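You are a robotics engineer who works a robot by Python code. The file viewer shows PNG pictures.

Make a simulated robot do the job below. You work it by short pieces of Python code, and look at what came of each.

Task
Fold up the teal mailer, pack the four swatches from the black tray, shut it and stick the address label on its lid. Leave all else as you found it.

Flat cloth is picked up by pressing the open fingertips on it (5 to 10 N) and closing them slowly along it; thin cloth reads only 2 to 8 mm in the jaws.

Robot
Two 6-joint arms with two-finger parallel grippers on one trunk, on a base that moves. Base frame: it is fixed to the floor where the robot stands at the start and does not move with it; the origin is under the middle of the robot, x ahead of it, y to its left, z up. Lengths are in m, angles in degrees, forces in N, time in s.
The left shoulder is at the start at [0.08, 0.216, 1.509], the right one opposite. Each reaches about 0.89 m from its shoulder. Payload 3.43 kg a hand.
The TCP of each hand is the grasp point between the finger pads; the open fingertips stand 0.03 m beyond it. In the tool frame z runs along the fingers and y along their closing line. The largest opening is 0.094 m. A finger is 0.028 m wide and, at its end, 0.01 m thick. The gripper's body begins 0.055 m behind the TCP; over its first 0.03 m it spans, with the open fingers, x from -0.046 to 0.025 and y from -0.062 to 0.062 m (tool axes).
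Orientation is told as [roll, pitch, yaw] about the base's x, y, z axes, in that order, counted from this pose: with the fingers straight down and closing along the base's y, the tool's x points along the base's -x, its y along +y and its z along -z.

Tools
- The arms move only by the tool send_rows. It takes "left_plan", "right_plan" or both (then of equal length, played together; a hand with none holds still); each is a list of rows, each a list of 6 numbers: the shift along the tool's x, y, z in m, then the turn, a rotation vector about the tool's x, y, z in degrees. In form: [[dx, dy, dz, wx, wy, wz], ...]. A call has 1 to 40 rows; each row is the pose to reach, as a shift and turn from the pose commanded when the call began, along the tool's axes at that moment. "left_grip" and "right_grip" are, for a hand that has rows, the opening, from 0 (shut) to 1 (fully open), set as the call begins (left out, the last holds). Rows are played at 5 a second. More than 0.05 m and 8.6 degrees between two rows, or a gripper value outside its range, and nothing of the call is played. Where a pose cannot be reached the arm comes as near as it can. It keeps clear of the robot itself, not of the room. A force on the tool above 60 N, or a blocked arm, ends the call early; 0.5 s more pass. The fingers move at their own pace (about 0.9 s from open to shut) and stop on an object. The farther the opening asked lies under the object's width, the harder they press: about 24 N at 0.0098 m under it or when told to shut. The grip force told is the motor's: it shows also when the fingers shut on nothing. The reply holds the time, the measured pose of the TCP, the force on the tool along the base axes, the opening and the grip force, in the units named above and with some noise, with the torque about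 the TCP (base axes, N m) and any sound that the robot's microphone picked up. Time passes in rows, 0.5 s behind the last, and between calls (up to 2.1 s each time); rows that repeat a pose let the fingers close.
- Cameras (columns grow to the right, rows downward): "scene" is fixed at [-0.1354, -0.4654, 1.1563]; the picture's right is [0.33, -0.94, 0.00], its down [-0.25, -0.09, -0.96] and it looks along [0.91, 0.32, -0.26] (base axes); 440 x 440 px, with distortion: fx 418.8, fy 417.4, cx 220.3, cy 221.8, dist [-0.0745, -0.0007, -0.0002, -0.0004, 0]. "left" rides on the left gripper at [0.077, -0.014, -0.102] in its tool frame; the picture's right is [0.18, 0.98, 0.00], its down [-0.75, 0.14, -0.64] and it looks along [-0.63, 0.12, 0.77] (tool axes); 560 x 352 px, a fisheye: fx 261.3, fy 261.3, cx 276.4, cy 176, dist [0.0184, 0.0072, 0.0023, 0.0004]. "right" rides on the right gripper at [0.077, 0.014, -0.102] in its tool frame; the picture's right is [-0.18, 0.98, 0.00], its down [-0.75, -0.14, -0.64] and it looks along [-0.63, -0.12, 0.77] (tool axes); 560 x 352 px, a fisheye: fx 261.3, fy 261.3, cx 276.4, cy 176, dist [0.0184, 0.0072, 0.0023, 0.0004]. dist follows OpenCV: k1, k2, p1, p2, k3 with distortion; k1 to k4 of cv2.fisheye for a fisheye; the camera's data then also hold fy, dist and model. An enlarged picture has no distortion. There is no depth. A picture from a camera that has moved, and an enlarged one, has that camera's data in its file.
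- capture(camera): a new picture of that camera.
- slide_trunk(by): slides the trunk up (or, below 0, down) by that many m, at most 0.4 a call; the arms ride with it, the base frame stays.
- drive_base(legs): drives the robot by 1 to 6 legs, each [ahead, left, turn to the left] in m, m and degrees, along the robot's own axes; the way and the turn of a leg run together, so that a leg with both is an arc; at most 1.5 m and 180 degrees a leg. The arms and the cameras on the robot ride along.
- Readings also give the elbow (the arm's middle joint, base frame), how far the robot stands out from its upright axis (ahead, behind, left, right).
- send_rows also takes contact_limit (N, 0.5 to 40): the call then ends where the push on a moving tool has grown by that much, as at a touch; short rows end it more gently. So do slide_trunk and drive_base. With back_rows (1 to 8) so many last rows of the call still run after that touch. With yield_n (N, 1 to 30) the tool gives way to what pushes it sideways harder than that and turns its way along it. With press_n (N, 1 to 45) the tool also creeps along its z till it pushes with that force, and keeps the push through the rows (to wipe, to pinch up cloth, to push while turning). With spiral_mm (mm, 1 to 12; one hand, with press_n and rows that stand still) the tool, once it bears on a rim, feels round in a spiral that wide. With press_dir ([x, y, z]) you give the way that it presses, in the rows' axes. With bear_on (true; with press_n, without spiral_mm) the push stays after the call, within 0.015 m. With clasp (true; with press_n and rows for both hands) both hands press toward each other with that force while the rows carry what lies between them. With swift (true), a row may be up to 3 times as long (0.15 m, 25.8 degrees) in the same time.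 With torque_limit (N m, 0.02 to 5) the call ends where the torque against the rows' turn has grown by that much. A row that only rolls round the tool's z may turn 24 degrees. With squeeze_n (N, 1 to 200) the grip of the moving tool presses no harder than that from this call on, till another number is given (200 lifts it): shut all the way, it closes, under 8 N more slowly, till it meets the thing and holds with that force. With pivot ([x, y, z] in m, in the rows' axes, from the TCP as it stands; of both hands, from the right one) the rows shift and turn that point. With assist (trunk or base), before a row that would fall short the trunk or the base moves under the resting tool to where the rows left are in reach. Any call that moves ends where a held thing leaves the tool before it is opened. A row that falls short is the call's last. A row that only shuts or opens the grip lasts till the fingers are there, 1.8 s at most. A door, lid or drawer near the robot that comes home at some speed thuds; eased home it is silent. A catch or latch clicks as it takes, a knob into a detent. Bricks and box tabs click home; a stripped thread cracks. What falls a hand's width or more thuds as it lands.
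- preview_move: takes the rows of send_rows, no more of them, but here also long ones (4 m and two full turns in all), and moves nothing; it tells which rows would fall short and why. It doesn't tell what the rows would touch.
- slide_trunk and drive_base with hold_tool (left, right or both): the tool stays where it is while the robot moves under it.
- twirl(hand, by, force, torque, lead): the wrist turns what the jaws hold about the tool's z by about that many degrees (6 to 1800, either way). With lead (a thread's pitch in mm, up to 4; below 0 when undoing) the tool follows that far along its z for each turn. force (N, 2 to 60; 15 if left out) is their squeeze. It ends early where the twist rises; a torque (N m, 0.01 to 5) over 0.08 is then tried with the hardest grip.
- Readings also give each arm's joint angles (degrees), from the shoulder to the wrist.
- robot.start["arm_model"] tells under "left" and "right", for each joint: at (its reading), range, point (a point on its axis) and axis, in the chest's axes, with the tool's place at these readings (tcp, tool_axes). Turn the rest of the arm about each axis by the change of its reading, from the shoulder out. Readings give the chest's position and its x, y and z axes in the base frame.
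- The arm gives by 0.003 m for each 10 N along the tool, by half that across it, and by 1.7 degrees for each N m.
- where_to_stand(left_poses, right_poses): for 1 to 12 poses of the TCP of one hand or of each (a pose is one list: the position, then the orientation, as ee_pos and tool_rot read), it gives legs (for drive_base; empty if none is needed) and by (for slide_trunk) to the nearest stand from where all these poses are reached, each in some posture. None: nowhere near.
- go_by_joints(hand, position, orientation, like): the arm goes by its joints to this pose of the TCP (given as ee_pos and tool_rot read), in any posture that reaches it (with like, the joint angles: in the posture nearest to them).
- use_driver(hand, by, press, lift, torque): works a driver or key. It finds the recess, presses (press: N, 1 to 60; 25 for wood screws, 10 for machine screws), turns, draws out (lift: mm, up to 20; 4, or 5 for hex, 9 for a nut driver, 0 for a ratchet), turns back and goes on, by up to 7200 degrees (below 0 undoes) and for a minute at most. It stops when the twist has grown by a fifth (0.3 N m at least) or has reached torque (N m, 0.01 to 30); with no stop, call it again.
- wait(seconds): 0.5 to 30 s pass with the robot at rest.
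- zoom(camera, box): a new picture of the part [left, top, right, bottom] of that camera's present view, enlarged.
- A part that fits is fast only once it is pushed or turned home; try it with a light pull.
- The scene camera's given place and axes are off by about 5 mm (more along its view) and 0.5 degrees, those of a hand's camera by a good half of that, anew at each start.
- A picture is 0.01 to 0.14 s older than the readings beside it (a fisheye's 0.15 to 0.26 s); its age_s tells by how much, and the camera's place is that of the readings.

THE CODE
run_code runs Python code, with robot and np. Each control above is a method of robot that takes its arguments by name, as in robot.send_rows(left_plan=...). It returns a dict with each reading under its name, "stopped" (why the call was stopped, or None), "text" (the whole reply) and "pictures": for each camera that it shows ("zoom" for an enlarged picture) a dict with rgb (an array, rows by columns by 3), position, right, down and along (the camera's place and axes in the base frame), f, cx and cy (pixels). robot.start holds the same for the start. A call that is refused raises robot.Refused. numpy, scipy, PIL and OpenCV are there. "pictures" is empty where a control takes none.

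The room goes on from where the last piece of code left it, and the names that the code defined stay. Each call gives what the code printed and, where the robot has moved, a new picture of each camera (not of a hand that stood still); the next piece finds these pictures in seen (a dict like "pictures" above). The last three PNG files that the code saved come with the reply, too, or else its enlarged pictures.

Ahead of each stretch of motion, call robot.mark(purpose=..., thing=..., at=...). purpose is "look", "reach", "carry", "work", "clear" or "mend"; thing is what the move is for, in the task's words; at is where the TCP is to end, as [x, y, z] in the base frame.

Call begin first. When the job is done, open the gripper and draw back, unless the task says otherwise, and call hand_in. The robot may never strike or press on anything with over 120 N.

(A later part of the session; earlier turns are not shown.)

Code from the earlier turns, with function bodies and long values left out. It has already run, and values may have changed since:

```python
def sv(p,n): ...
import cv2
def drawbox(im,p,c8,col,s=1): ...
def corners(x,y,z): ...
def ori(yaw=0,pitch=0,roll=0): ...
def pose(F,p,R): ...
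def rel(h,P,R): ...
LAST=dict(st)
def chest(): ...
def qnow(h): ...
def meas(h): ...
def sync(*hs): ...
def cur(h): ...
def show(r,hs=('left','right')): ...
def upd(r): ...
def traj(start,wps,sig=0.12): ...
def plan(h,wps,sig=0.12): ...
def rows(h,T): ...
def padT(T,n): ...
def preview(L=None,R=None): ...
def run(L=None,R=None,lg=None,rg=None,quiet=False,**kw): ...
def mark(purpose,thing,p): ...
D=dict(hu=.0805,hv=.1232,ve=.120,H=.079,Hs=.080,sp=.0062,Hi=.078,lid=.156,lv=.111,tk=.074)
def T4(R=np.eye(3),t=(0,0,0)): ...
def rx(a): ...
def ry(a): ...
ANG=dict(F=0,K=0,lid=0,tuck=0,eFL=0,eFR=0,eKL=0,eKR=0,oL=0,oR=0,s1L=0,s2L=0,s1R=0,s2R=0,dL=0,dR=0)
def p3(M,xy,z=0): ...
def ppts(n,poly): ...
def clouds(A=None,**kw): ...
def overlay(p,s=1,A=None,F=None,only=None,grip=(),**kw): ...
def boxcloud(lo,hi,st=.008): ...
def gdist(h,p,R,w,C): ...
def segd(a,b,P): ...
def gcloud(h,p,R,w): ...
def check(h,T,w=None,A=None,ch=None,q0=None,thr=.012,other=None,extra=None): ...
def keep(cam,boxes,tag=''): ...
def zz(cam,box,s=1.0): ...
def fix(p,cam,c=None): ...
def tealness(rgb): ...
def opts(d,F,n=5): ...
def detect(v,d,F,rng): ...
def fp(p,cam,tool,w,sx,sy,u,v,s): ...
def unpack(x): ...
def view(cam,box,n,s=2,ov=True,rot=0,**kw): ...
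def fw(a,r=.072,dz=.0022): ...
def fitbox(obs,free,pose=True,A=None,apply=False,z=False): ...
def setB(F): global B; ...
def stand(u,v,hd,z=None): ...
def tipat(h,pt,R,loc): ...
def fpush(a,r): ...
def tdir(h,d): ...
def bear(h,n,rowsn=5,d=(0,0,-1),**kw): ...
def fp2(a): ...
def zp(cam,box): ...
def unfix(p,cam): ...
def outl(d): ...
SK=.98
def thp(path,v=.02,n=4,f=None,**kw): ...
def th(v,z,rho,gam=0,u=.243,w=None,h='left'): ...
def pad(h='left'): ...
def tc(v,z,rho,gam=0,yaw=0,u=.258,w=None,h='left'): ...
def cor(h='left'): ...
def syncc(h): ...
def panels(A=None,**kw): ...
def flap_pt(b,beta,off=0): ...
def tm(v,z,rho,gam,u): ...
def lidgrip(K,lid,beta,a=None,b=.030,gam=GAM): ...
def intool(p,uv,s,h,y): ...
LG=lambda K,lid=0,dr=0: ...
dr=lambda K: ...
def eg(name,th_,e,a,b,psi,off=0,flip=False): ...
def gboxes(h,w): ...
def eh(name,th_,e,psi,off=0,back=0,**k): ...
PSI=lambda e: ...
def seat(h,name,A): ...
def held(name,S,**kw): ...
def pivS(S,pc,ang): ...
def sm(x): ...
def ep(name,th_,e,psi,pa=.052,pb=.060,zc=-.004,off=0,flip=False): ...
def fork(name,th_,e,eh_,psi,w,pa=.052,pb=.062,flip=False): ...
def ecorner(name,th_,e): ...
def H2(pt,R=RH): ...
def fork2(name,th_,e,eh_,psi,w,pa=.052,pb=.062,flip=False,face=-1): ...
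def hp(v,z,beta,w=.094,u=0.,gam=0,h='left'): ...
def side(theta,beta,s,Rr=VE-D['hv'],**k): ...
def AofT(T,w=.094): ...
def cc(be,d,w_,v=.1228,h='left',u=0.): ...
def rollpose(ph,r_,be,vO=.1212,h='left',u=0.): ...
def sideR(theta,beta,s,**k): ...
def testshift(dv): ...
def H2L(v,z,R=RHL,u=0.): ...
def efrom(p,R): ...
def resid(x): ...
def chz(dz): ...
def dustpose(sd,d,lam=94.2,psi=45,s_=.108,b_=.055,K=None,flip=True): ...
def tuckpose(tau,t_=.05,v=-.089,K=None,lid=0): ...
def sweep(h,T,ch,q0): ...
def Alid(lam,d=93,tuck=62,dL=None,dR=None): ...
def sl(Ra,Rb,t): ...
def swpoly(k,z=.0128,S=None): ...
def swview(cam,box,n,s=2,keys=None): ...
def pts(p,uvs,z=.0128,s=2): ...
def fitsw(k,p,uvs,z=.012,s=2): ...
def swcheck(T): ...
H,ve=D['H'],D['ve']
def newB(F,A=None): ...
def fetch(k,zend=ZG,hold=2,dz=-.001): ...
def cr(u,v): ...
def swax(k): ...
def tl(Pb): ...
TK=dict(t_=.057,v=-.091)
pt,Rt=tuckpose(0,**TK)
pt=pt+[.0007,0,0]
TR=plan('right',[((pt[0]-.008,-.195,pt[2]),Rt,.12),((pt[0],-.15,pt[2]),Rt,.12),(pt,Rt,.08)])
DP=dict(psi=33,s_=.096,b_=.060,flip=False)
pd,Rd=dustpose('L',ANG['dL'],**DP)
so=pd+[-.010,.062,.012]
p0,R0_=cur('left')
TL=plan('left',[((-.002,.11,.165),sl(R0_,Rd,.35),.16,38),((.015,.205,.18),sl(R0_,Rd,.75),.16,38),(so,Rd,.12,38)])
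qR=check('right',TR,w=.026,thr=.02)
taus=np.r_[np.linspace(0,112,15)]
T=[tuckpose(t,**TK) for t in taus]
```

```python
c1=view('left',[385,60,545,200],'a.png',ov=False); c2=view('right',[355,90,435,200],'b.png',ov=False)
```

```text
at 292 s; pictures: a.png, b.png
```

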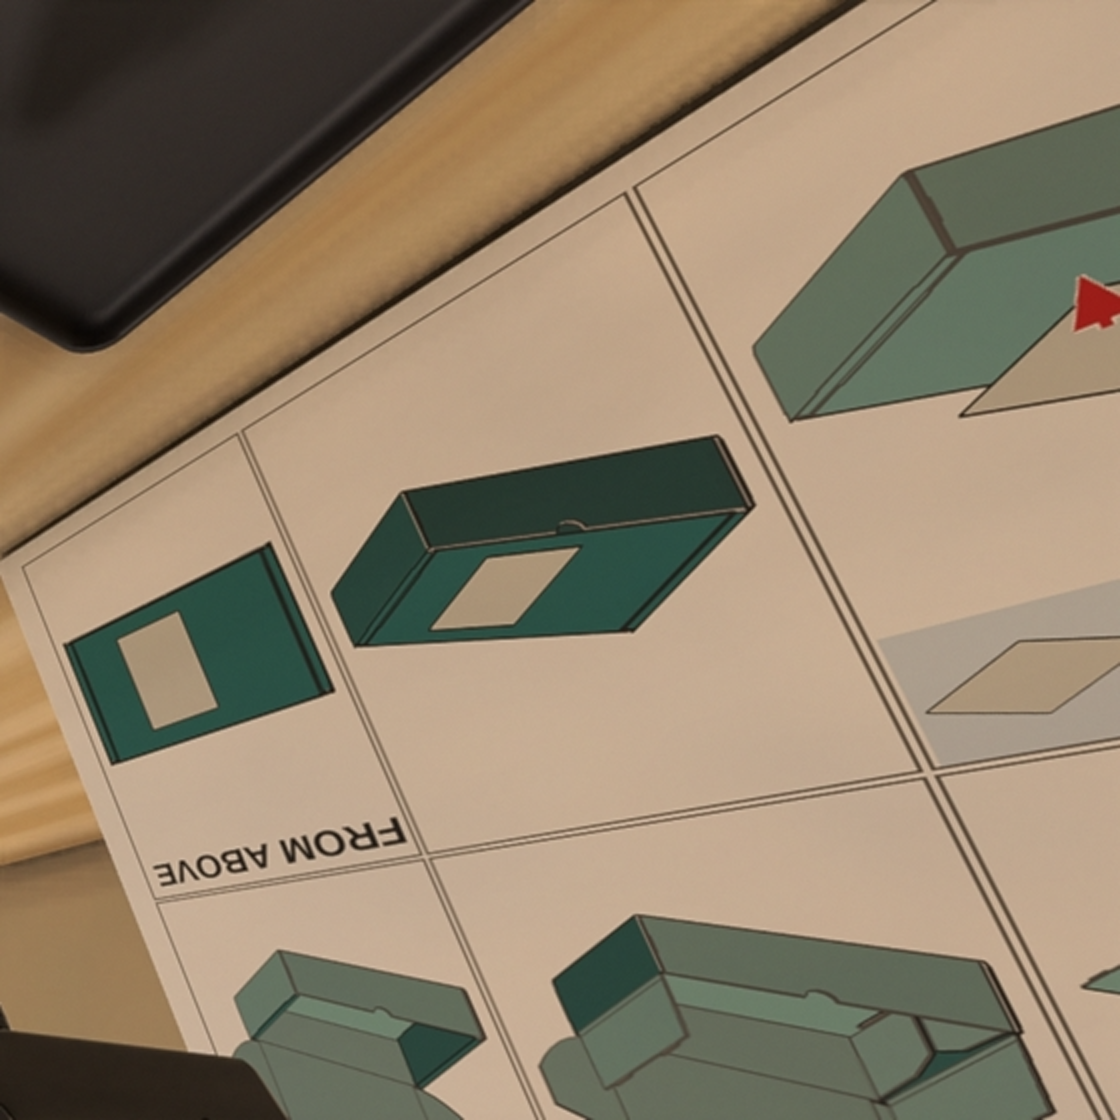

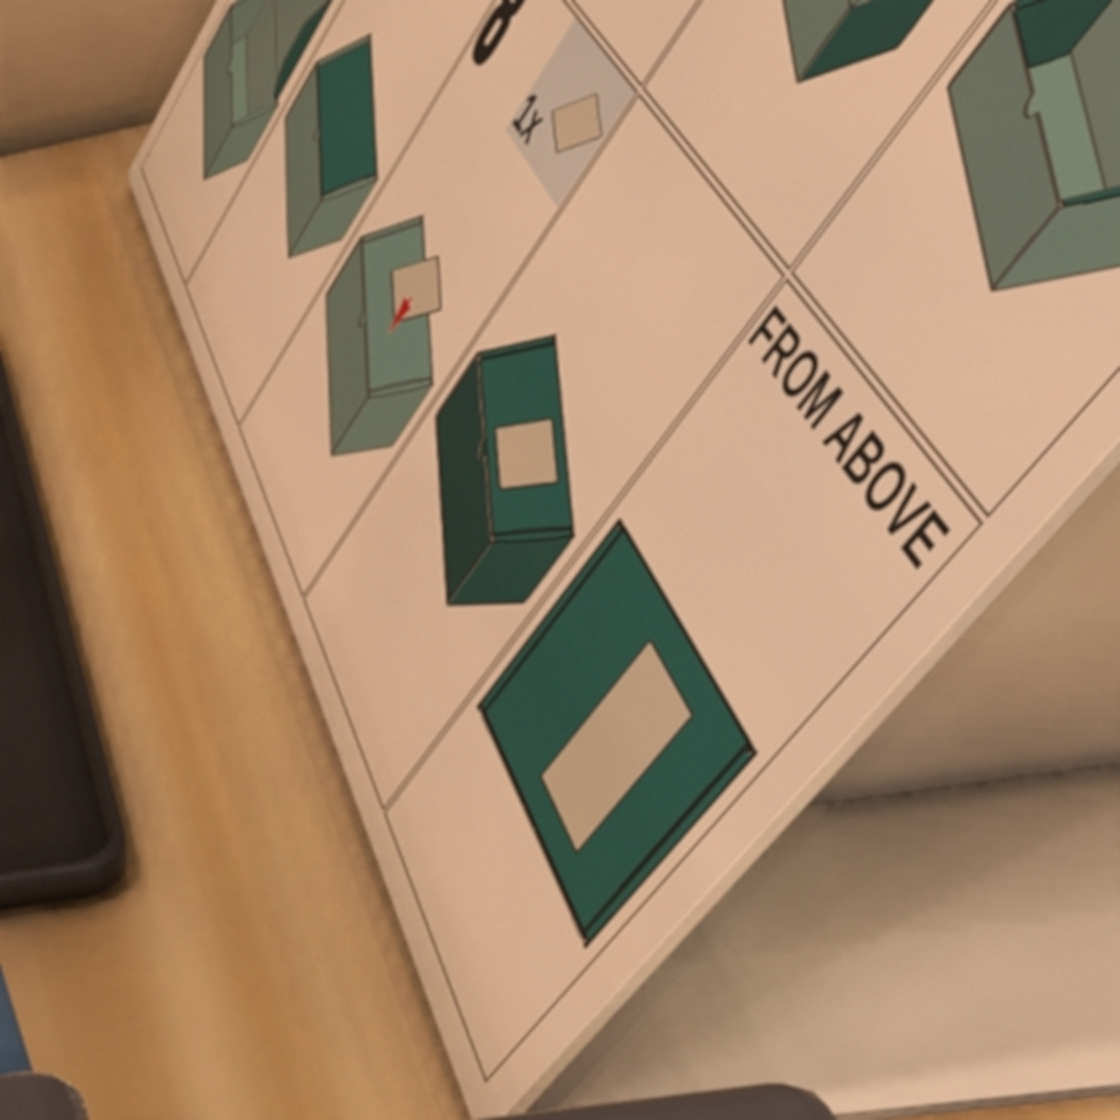

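```python
dst=np.float32([(-.0803,.1222),(.0803,.1222),(.0803,-.1222),(-.0803,-.1222)])
for bx,lb in (([(480,707),(620,520),(756,752),(587,945)],[(541,776),(650,641),(692,715),(577,852)]),([(270,543),(334,691),(113,764),(65,644)],[(179,610),(217,707),(156,730),(118,640)])):
    Hh=cv2.getPerspectiveTransform(np.float32(bx),dst); Lb=cv2.perspectiveTransform(np.float32([lb]),Hh)[0]; print(Lb.round(4).tolist(),Lb.mean(0).round(4))
S_t=seat('right','tuck',ANG)
def ease(a,b,rate):
    n=int(np.ceil(abs(b-a)/(rate*.2)))+1; x=np.linspace(0,1,n+1)[1:]; k=min(.45,1.5/n)
    f=lambda t: np.where(t<k,t*t/(2*k),np.where(t>1-k,1-k-(1-t)**2/(2*k),t-k/2))/(1-k)
    return list(a+(b-a)*f(x))
taus=ease(0,113,39); print(np.round(taus))
mark('work','tuck flap of the mailer',held('tuck',S_t,tuck=113)[0])
r=run(R=[cur('right')],rg=0)
if LAST['right_gripper_width']>.003:
    r=run(R=[held('tuck',S_t,tuck=t) for t in taus])
    q2=view('scene',[60,120,240,300],'b.png',A=dict(ANG,tuck=113)); q3=view('left',[130,0,430,240],'c.png',A=dict(ANG,tuck=113))
```

```text
[[-0.05849999934434891, 0.01940000057220459], [0.0568000003695488, 0.01810000091791153], [0.05700000002980232, -0.05829999968409538], [-0.05810000002384186, -0.05810000002384186]] [-0.0007 -0.0197]
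[[-0.057999998331069946, 0.017799999564886093], [0.0568000003695488, 0.01549999974668026], [0.058400001376867294, -0.056699998676776886], [-0.05649999901652336, -0.05810000002384186]] [ 0.0002 -0.0204]
[  3.  10.  18.  25.  33.  41.  49.  56.  64.  72.  80.  88.  95. 103. 110. 113.]
t 293.2 stopped: None
  right p [ 0.0999 -0.0899  0.2863] err [-0.6  1.1 -1.2] [-0.2  0.2 -0. ] F [ 0.05  0.63 -0.9 ] M [-0.024  0.015 -0.05 ] w 0.0067 24.7
  >> right joints allow a turn about the tool's z of: [80.0, -260.0]
t 296.7 stopped: None
  right p [ 0.0402 -0.0902  0.2153] err [-1.3  0.8  2.4] [ 0.  -0.7  0.1] F [-1.47  0.57  7.8 ] M [ 0.029 -0.25  -0.08 ] w 0.0067 24.2
  >> right joints allow a turn about the tool's z of: [200.0, -130.0]
at 297 s; pictures: scene, right, b.png, c.png
```

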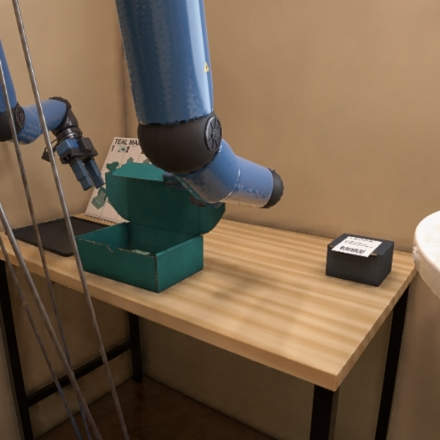

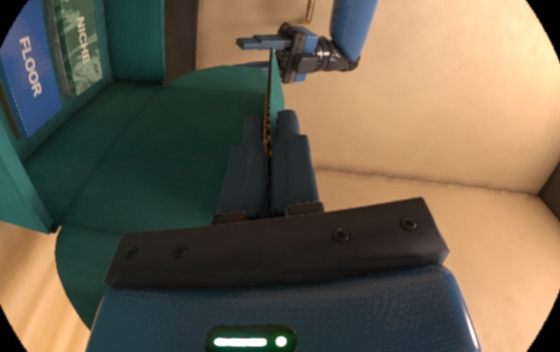

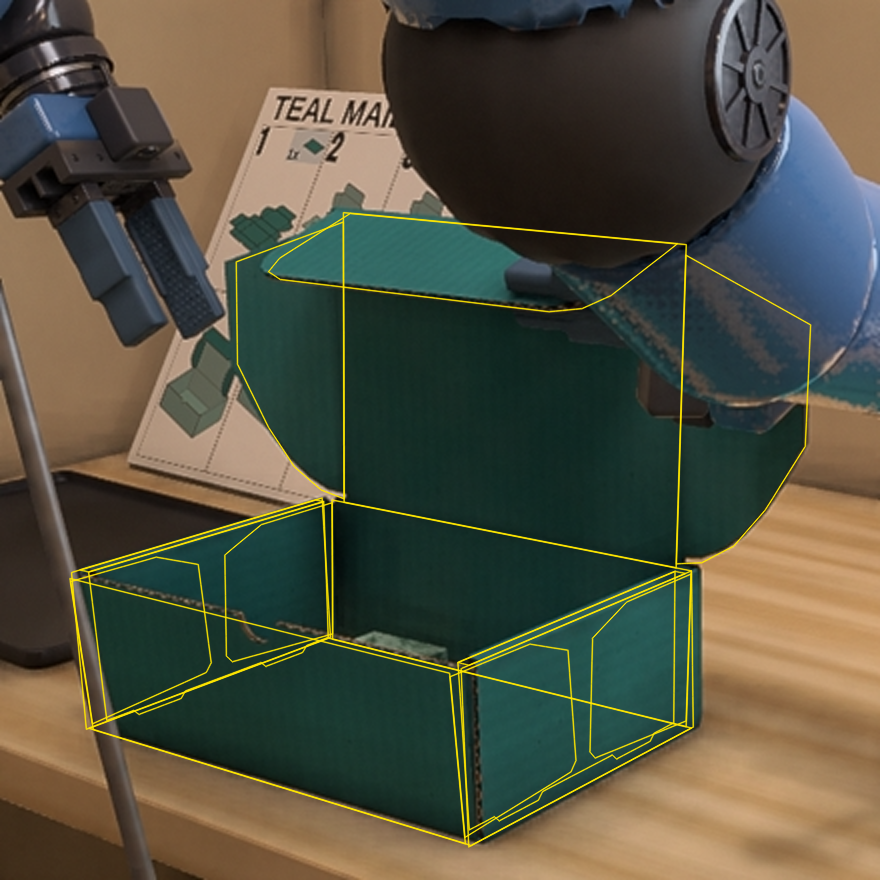

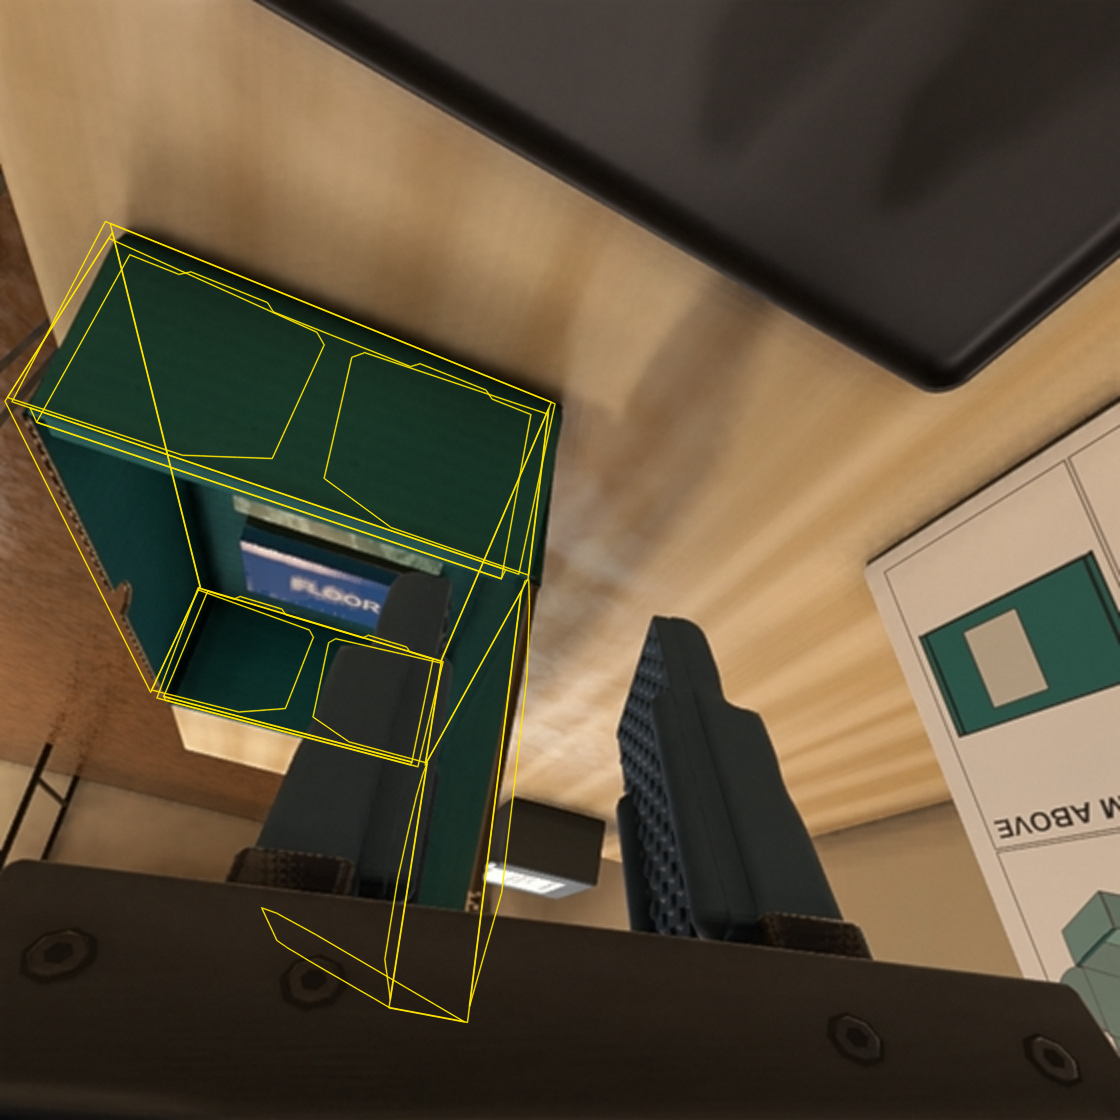

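```python
taus=ease(113,62,39)
T=[held('tuck',S_t,tuck=t) for t in taus]; T=[(p+np.array([0,0,.002])*min(1,(i+1)/2)*(.4+.6*(t-62)/51),R) for i,((p,R),t) in enumerate(zip(T,taus))]
mark('work','tuck flap of the mailer',T[-1][0]); r=run(R=T)
q2=view('scene',[60,120,240,300],'b.png',A=dict(ANG,tuck=62)); q3=view('left',[130,0,430,240],'c.png',A=dict(ANG,tuck=62))
```

```text
t 298.7 stopped: None
  right p [ 0.0468 -0.0908  0.262 ] err [-1.   0.2 -0.4] [-0.3 -0.1  0.1] F [ 0.69 -1.17  3.1 ] M [-0.023 -0.119  0.01 ] w 0.0067 23.8
  >> right joints allow a turn about the tool's z of: [140.0, -200.0]
at 299 s; pictures: scene, right, b.png, c.png
```

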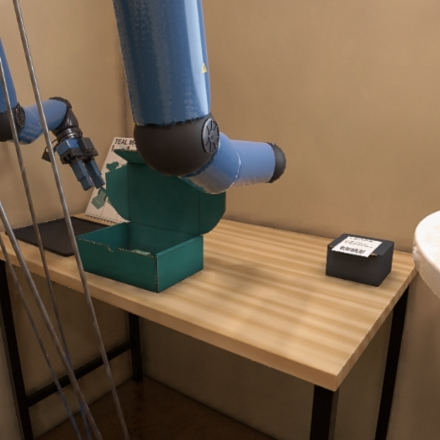

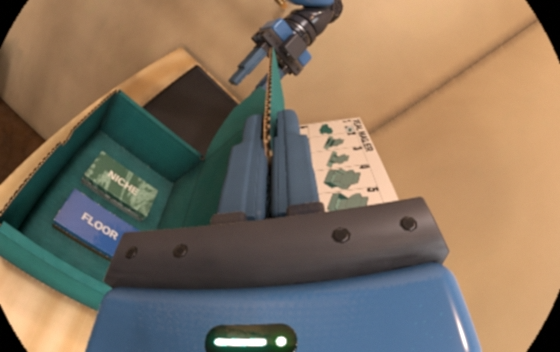

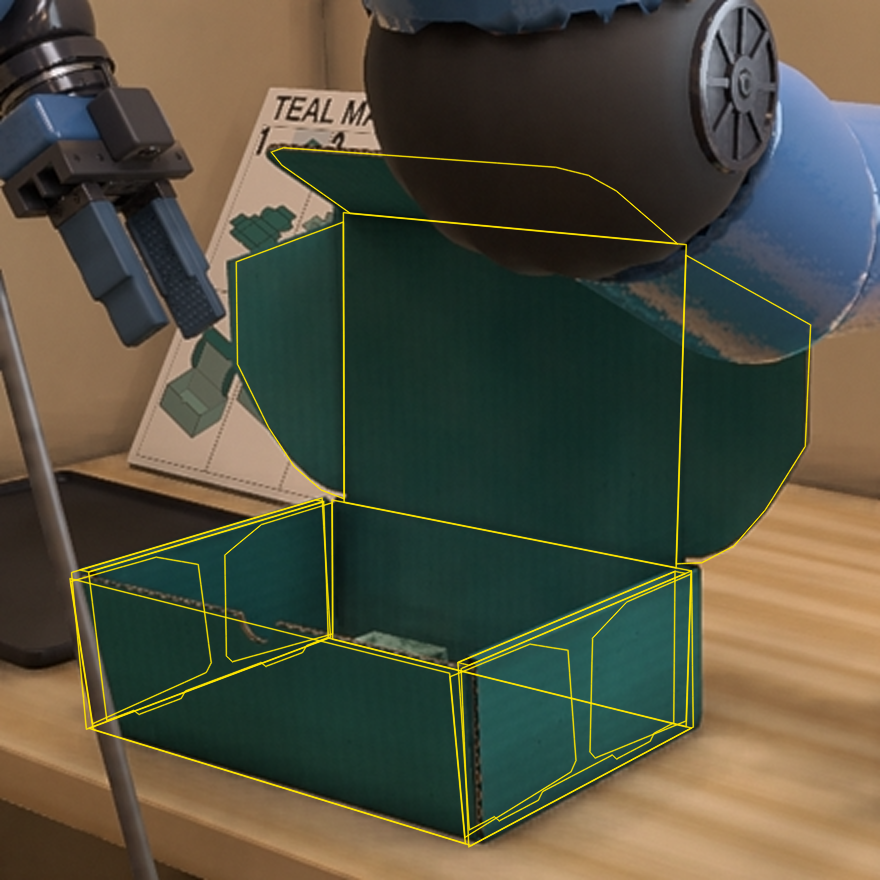

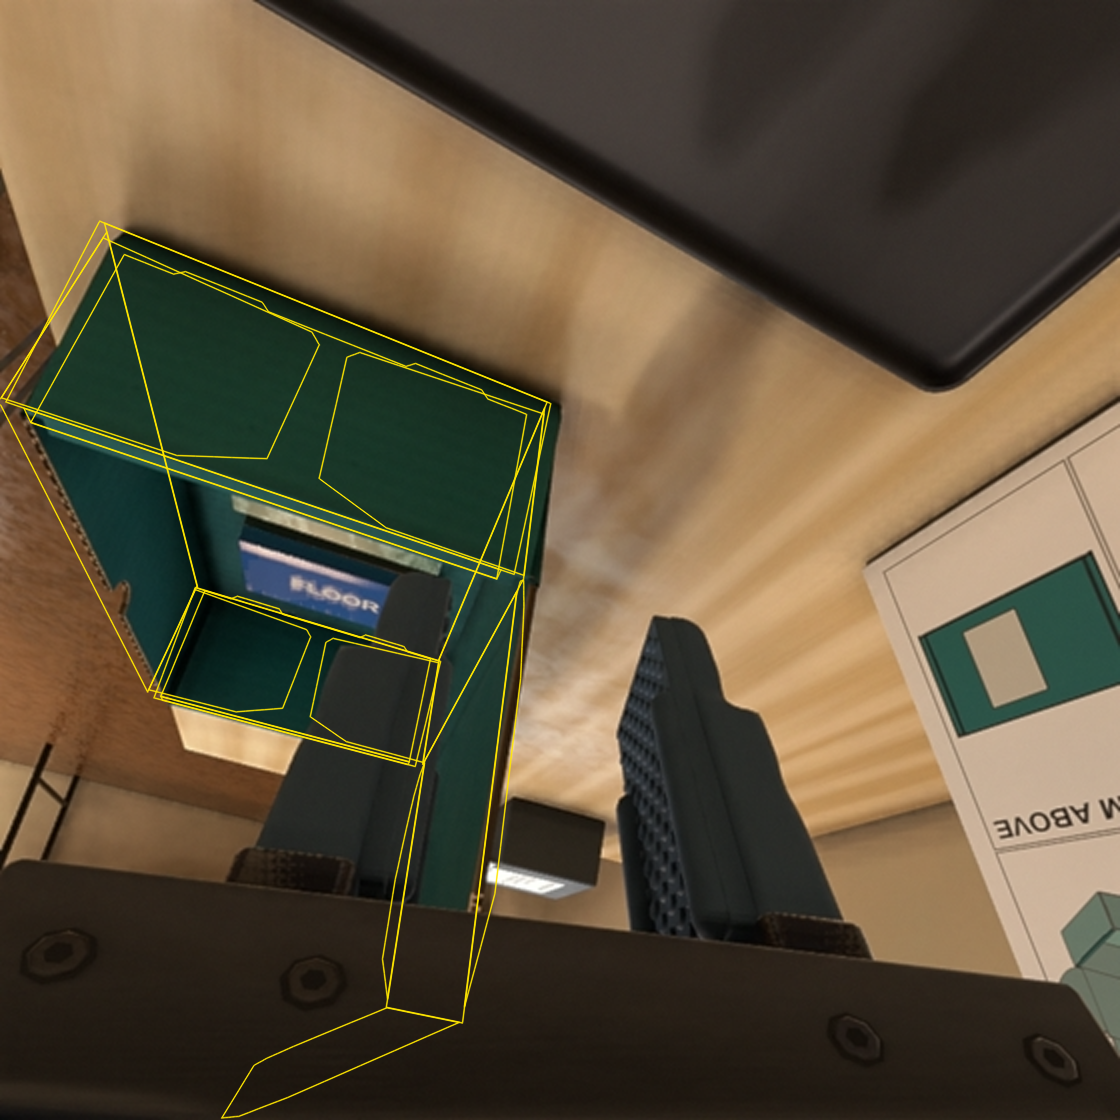

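```python
pdR,RdR=dustpose('R',0,**DP); soR=pdR+[-.002,-.062,.012]
p0,R0_=cur('right'); n_=np.array([np.cos(np.radians(55)),0,np.sin(np.radians(55))]); p1_=p0+.007*n_
TR=[(p0+.001*n_,R0_),(p0+.004*n_,R0_),(p1_,R0_)]+traj((p1_,R0_),[(p1_+[0,-.055,0],R0_,.13),((.07,-.205,.245),sl(R0_,RdR,.4),.16,39),(soR,RdR,.14,39)])
qR=check('right',TR,w=.038,A=dict(ANG,tuck=50),thr=.025)
pv=robot.preview_move(right_plan=rows('right',TR))['text']; print(pv)
if 'every row' in pv:
    mark('reach','right dust flap of the mailer',soR); r=run(R=TR,rg=.038/.094)
    ANG['tuck']=50
    q1=view('right',[130,0,430,240],'a.png'); q2=view('scene',[60,120,240,300],'b.png'); q3=view('left',[130,0,430,240],'c.png')
```

```text
right 24 rows; ik err 0.0001 qmin [  -9.    5.   72.   34. -113.  -83.] qmax [  4.  18.  88.  91. -83.  28.] maxstep 7.0
   near: tuck/tip+1 6@0, tuck/fin+1 6@0, dR/tip-1 10@14, tuck/fin-1 19@3, tuck/tip-1 19@4, dR/boss 20@2, dR/fin-1 25@10
every row is in reach
t 304.5 stopped: None
  right p [ 0.0892 -0.2299  0.1857] err [-0.3  0.8 -0.3] [-0.2 -0.1 -0. ] F [-0.18 -0.56  0.2 ] M [-0.005 -0.022  0.   ] w 0.0372 0.1
  >> right joints allow a turn about the tool's z of: [250.0, -90.0]
at 305 s; pictures: scene, right, a.png, b.png, c.png
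```

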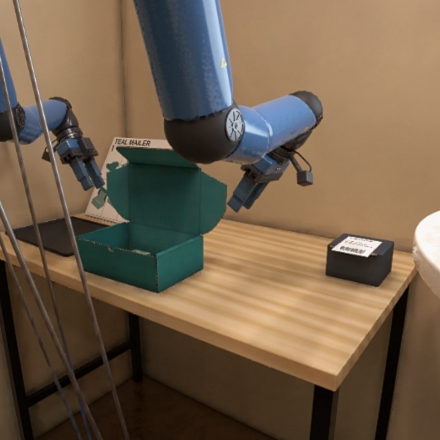

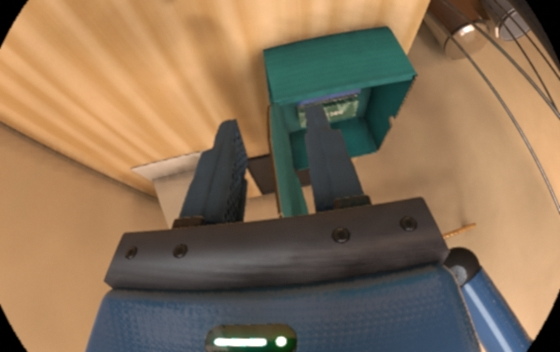

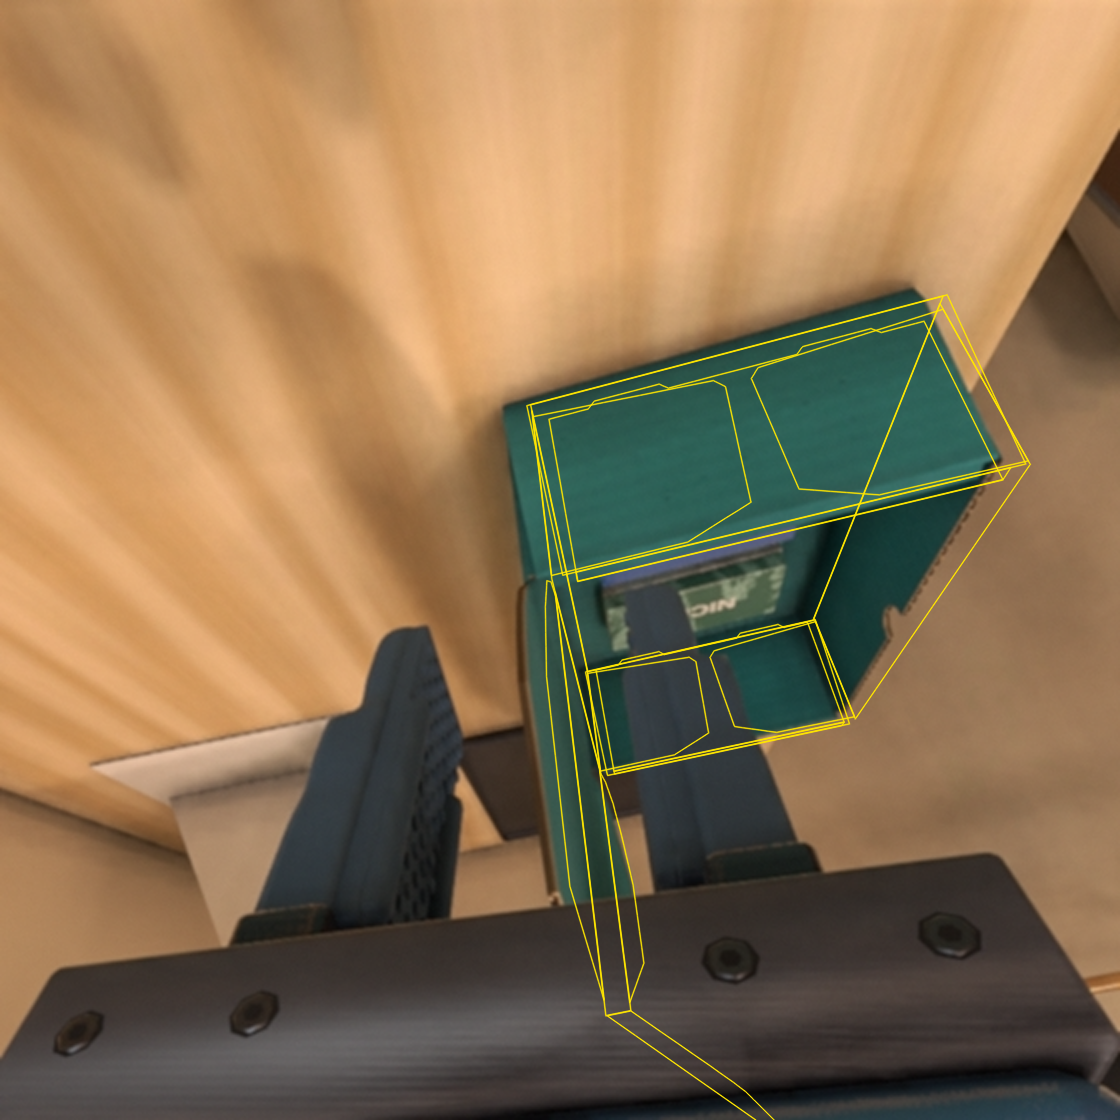

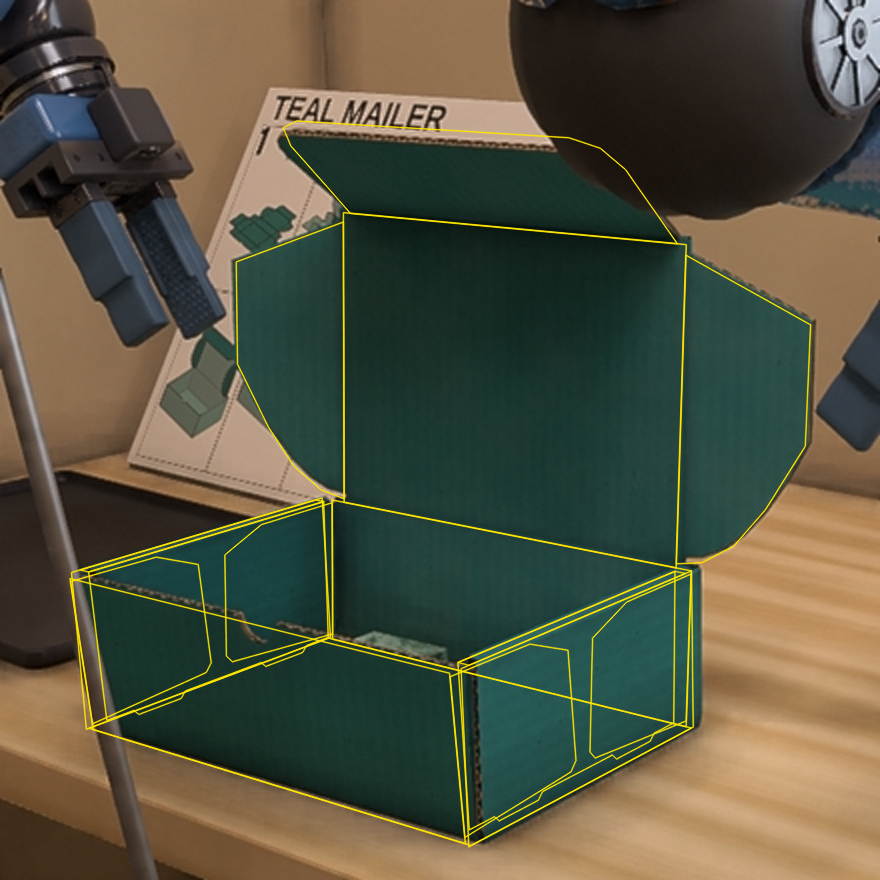

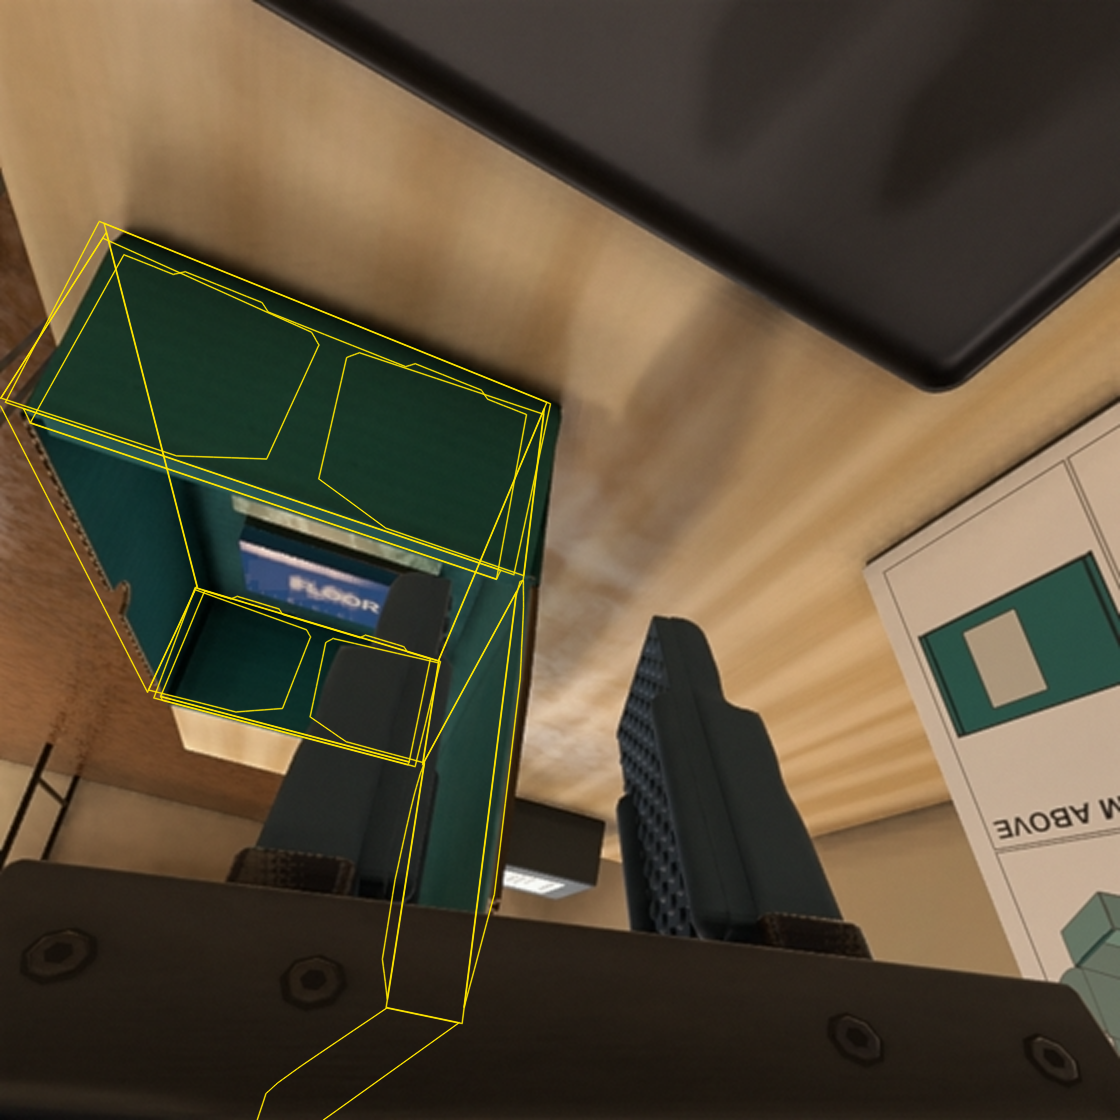

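```python
k=D['hu']+.0015; t=D['tk']; kk=D['lv']-.005
obs=[(q1,2,'oR',(k,0,-.0015),(503,408)),(q1,2,'oR',(-k,0,-.0015),(915,289)),(q1,2,'F',(-H,-ve),(995,461)),(q1,2,'F',(-H,ve),(846,712)),(q1,2,'dR',(.069*SK,-.0705*SK),(554,897)),(q1,2,'dR',(.005*SK,-.015*SK),(523,592)),
(q2,2,'F',(0,-ve),(478,838)),(q2,2,'F',(-H,-ve),(476,667)),(q2,2,'oR',(k,0,-.0015),(702,722)),(q2,2,'lid',(D['lid'],D['lv']),(343,211)),(q2,2,'lid',(D['lid'],-D['lv']),(690,239)),(q2,2,'dL',(.125*SK,.0705*SK),(232,260)),
(q2,2,'dR',(.125*SK,-.0705*SK),(813,319)),(q2,2,'dR',(.069*SK,-.0705*SK),(809,441)),(q2,2,'tuck',((t,.05),(t,-.05)),(420,136)),
(q3,2,'oL',(-k,0,-.0015),(120,235)),(q3,2,'oL',(k,0,-.0015),(560,405)),(q3,2,'F',(-H,ve),(29,412)),(q3,2,'dL',(.069*SK,.0705*SK),(497,908)),(q3,2,'dL',(.005*SK,.015*SK),(534,592)),(q3,2,'F',(-H,-ve),(156,686))]
F_,A_=fitbox(obs,['F','K','lid','dL','dR','tuck'])
sv(overlay(q1,2,A=A_,F=F_),'a.png'); sv(overlay(q2,2,A=A_,F=F_),'b.png'); sv(overlay(q3,2,A=A_,F=F_),'c.png')
```

```text
shift [9.2 3.7] yaw 2.01 {'F': np.float64(84.7), 'K': np.float64(85.3), 'lid': np.float64(-8.5), 'dL': np.float64(29.5), 'dR': np.float64(18.4), 'tuck': np.float64(62.5)} res [ -3.    5.   -0.6   3.4   0.6   3.6   2.3   4.9  -5.2 -50.4   1.    3.2   2.6  -2.6  -3.9  -0.9  -0.9  -2.9  15.2   0.3  13.3   1.1   3.2  -3.3  -2.9  -2.6
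  -7.6  -3.4  -0.   -0.7  -2.8   3.3  -3.6  -3.9  -1.   -3.9 -52.9  -2.3  -4.3   4.8   5.7]
at 305 s; pictures: a.png, b.png, c.png
```

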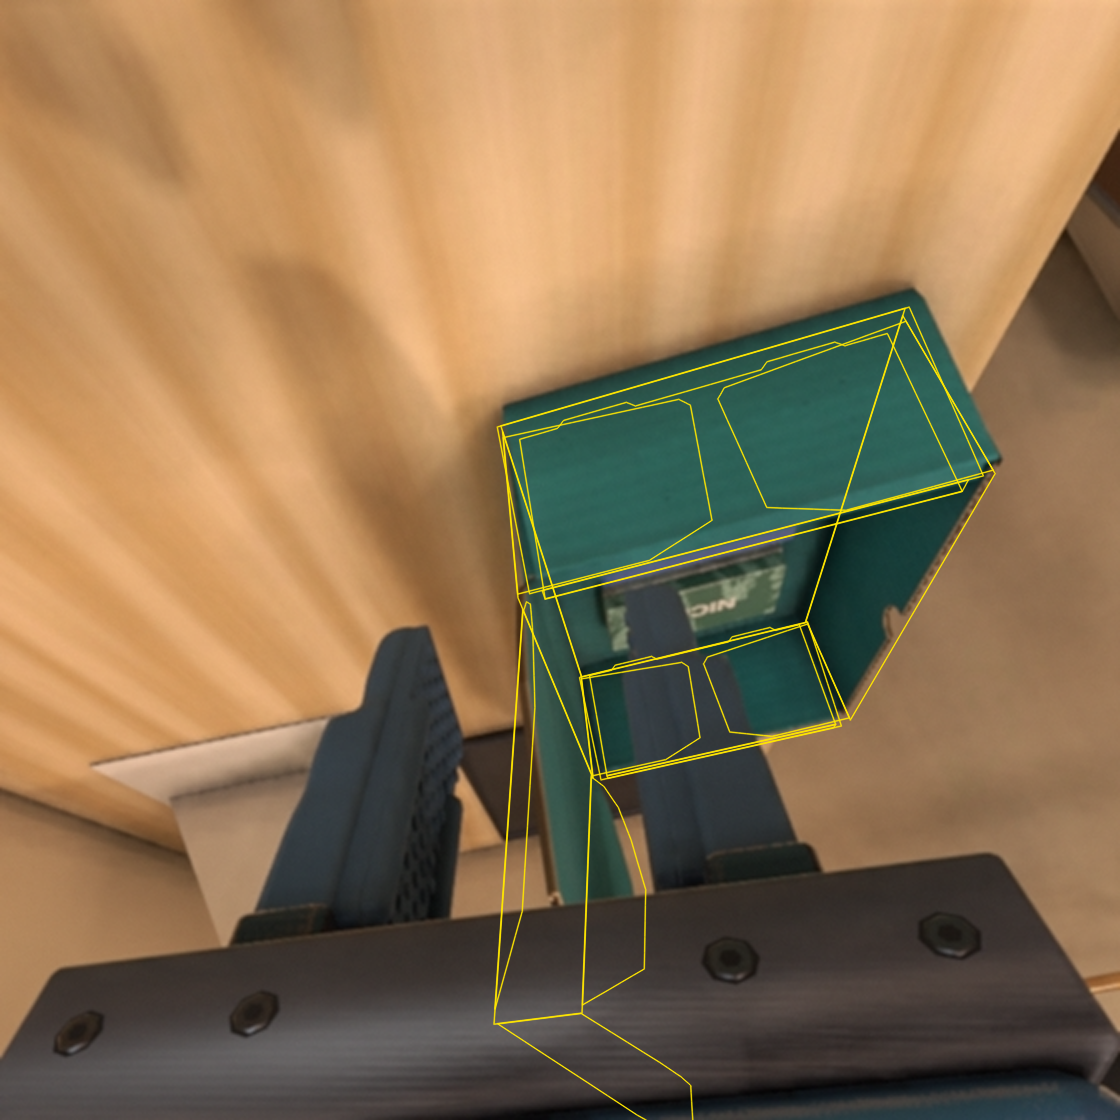

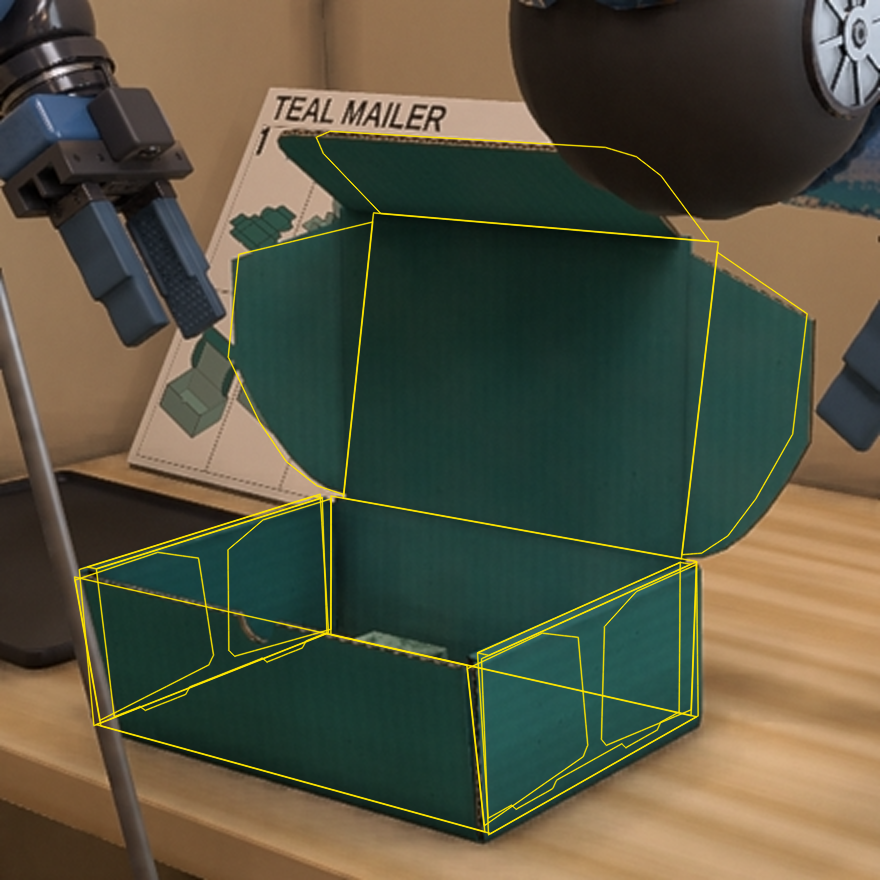

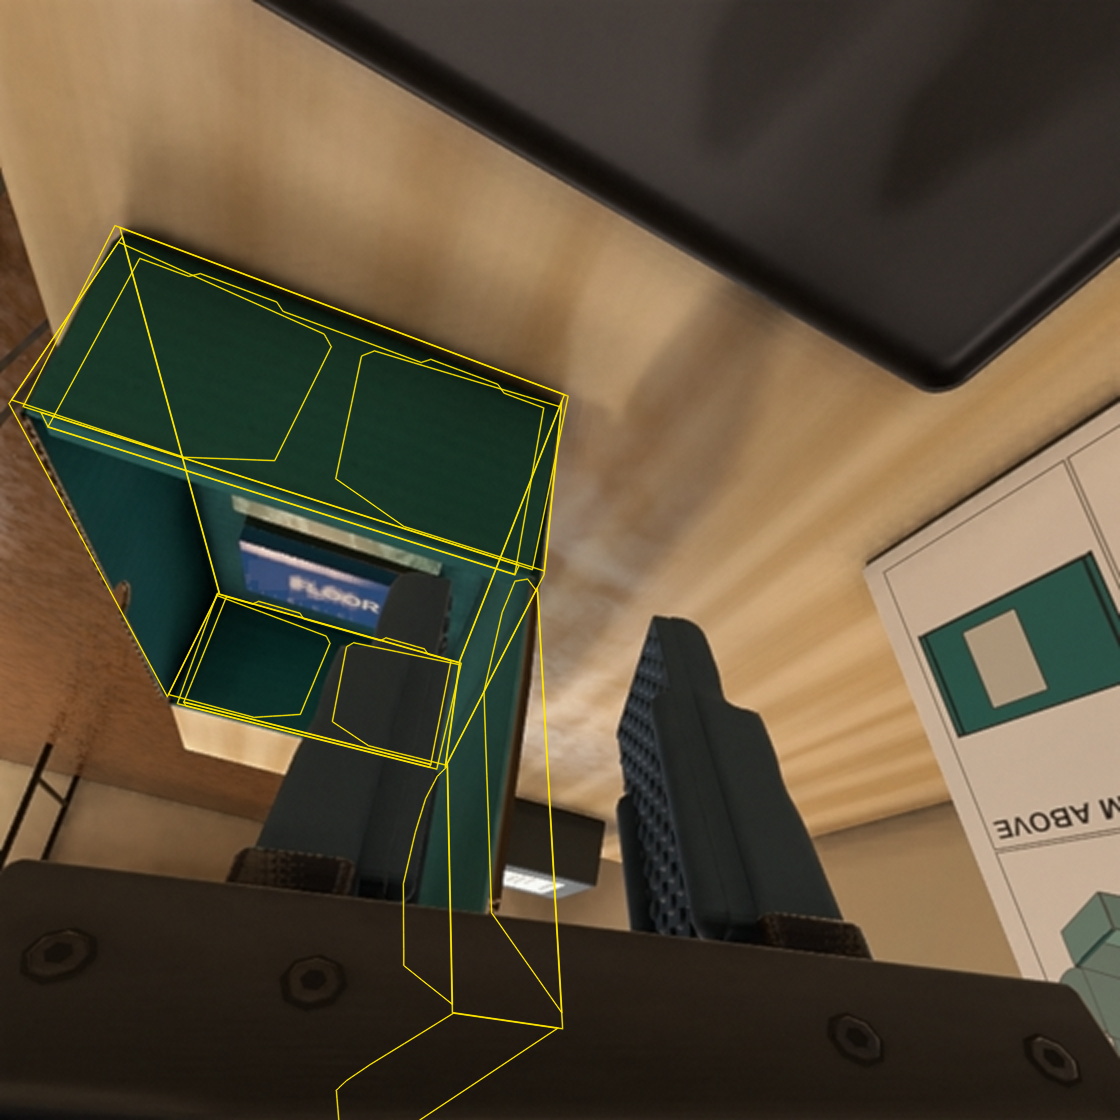

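```python
obs[4]=(q1,2,'dR',(.125*SK,-.0705*SK),(554,893)); obs[18]=(q3,2,'dL',(.125*SK,.0705*SK),(497,905))
F_,A_=fitbox(obs,['F','K','lid','dL','dR','tuck'])
sv(overlay(q1,2,A=A_,F=F_),'a.png'); sv(overlay(q2,2,A=A_,F=F_),'b.png'); sv(overlay(q3,2,A=A_,F=F_),'c.png')
```

```text
shift [ 7.4 -0.6] yaw 1.05 {'F': np.float64(86.3), 'K': np.float64(85.1), 'lid': np.float64(2.4), 'dL': np.float64(9.8), 'dR': np.float64(2.9), 'tuck': np.float64(52.2)} res [-0.3  0.7  2.9  1.6  2.6  2.2  1.   4.4 -0.3 -0.4  0.6 -0.9  2.4 -0.6 -2.9 -0.1  1.5 -0.6  0.2  0.2  0.3  1.4  1.5  0.7 -0.   1.3  0.3  0.7  0.  -0.7 -1.1
  1.7 -0.4 -2.2  0.8 -0.4 -2.7  0.6 -2.5  3.6  6.5]
at 305 s; pictures: a.png, b.png, c.png
```

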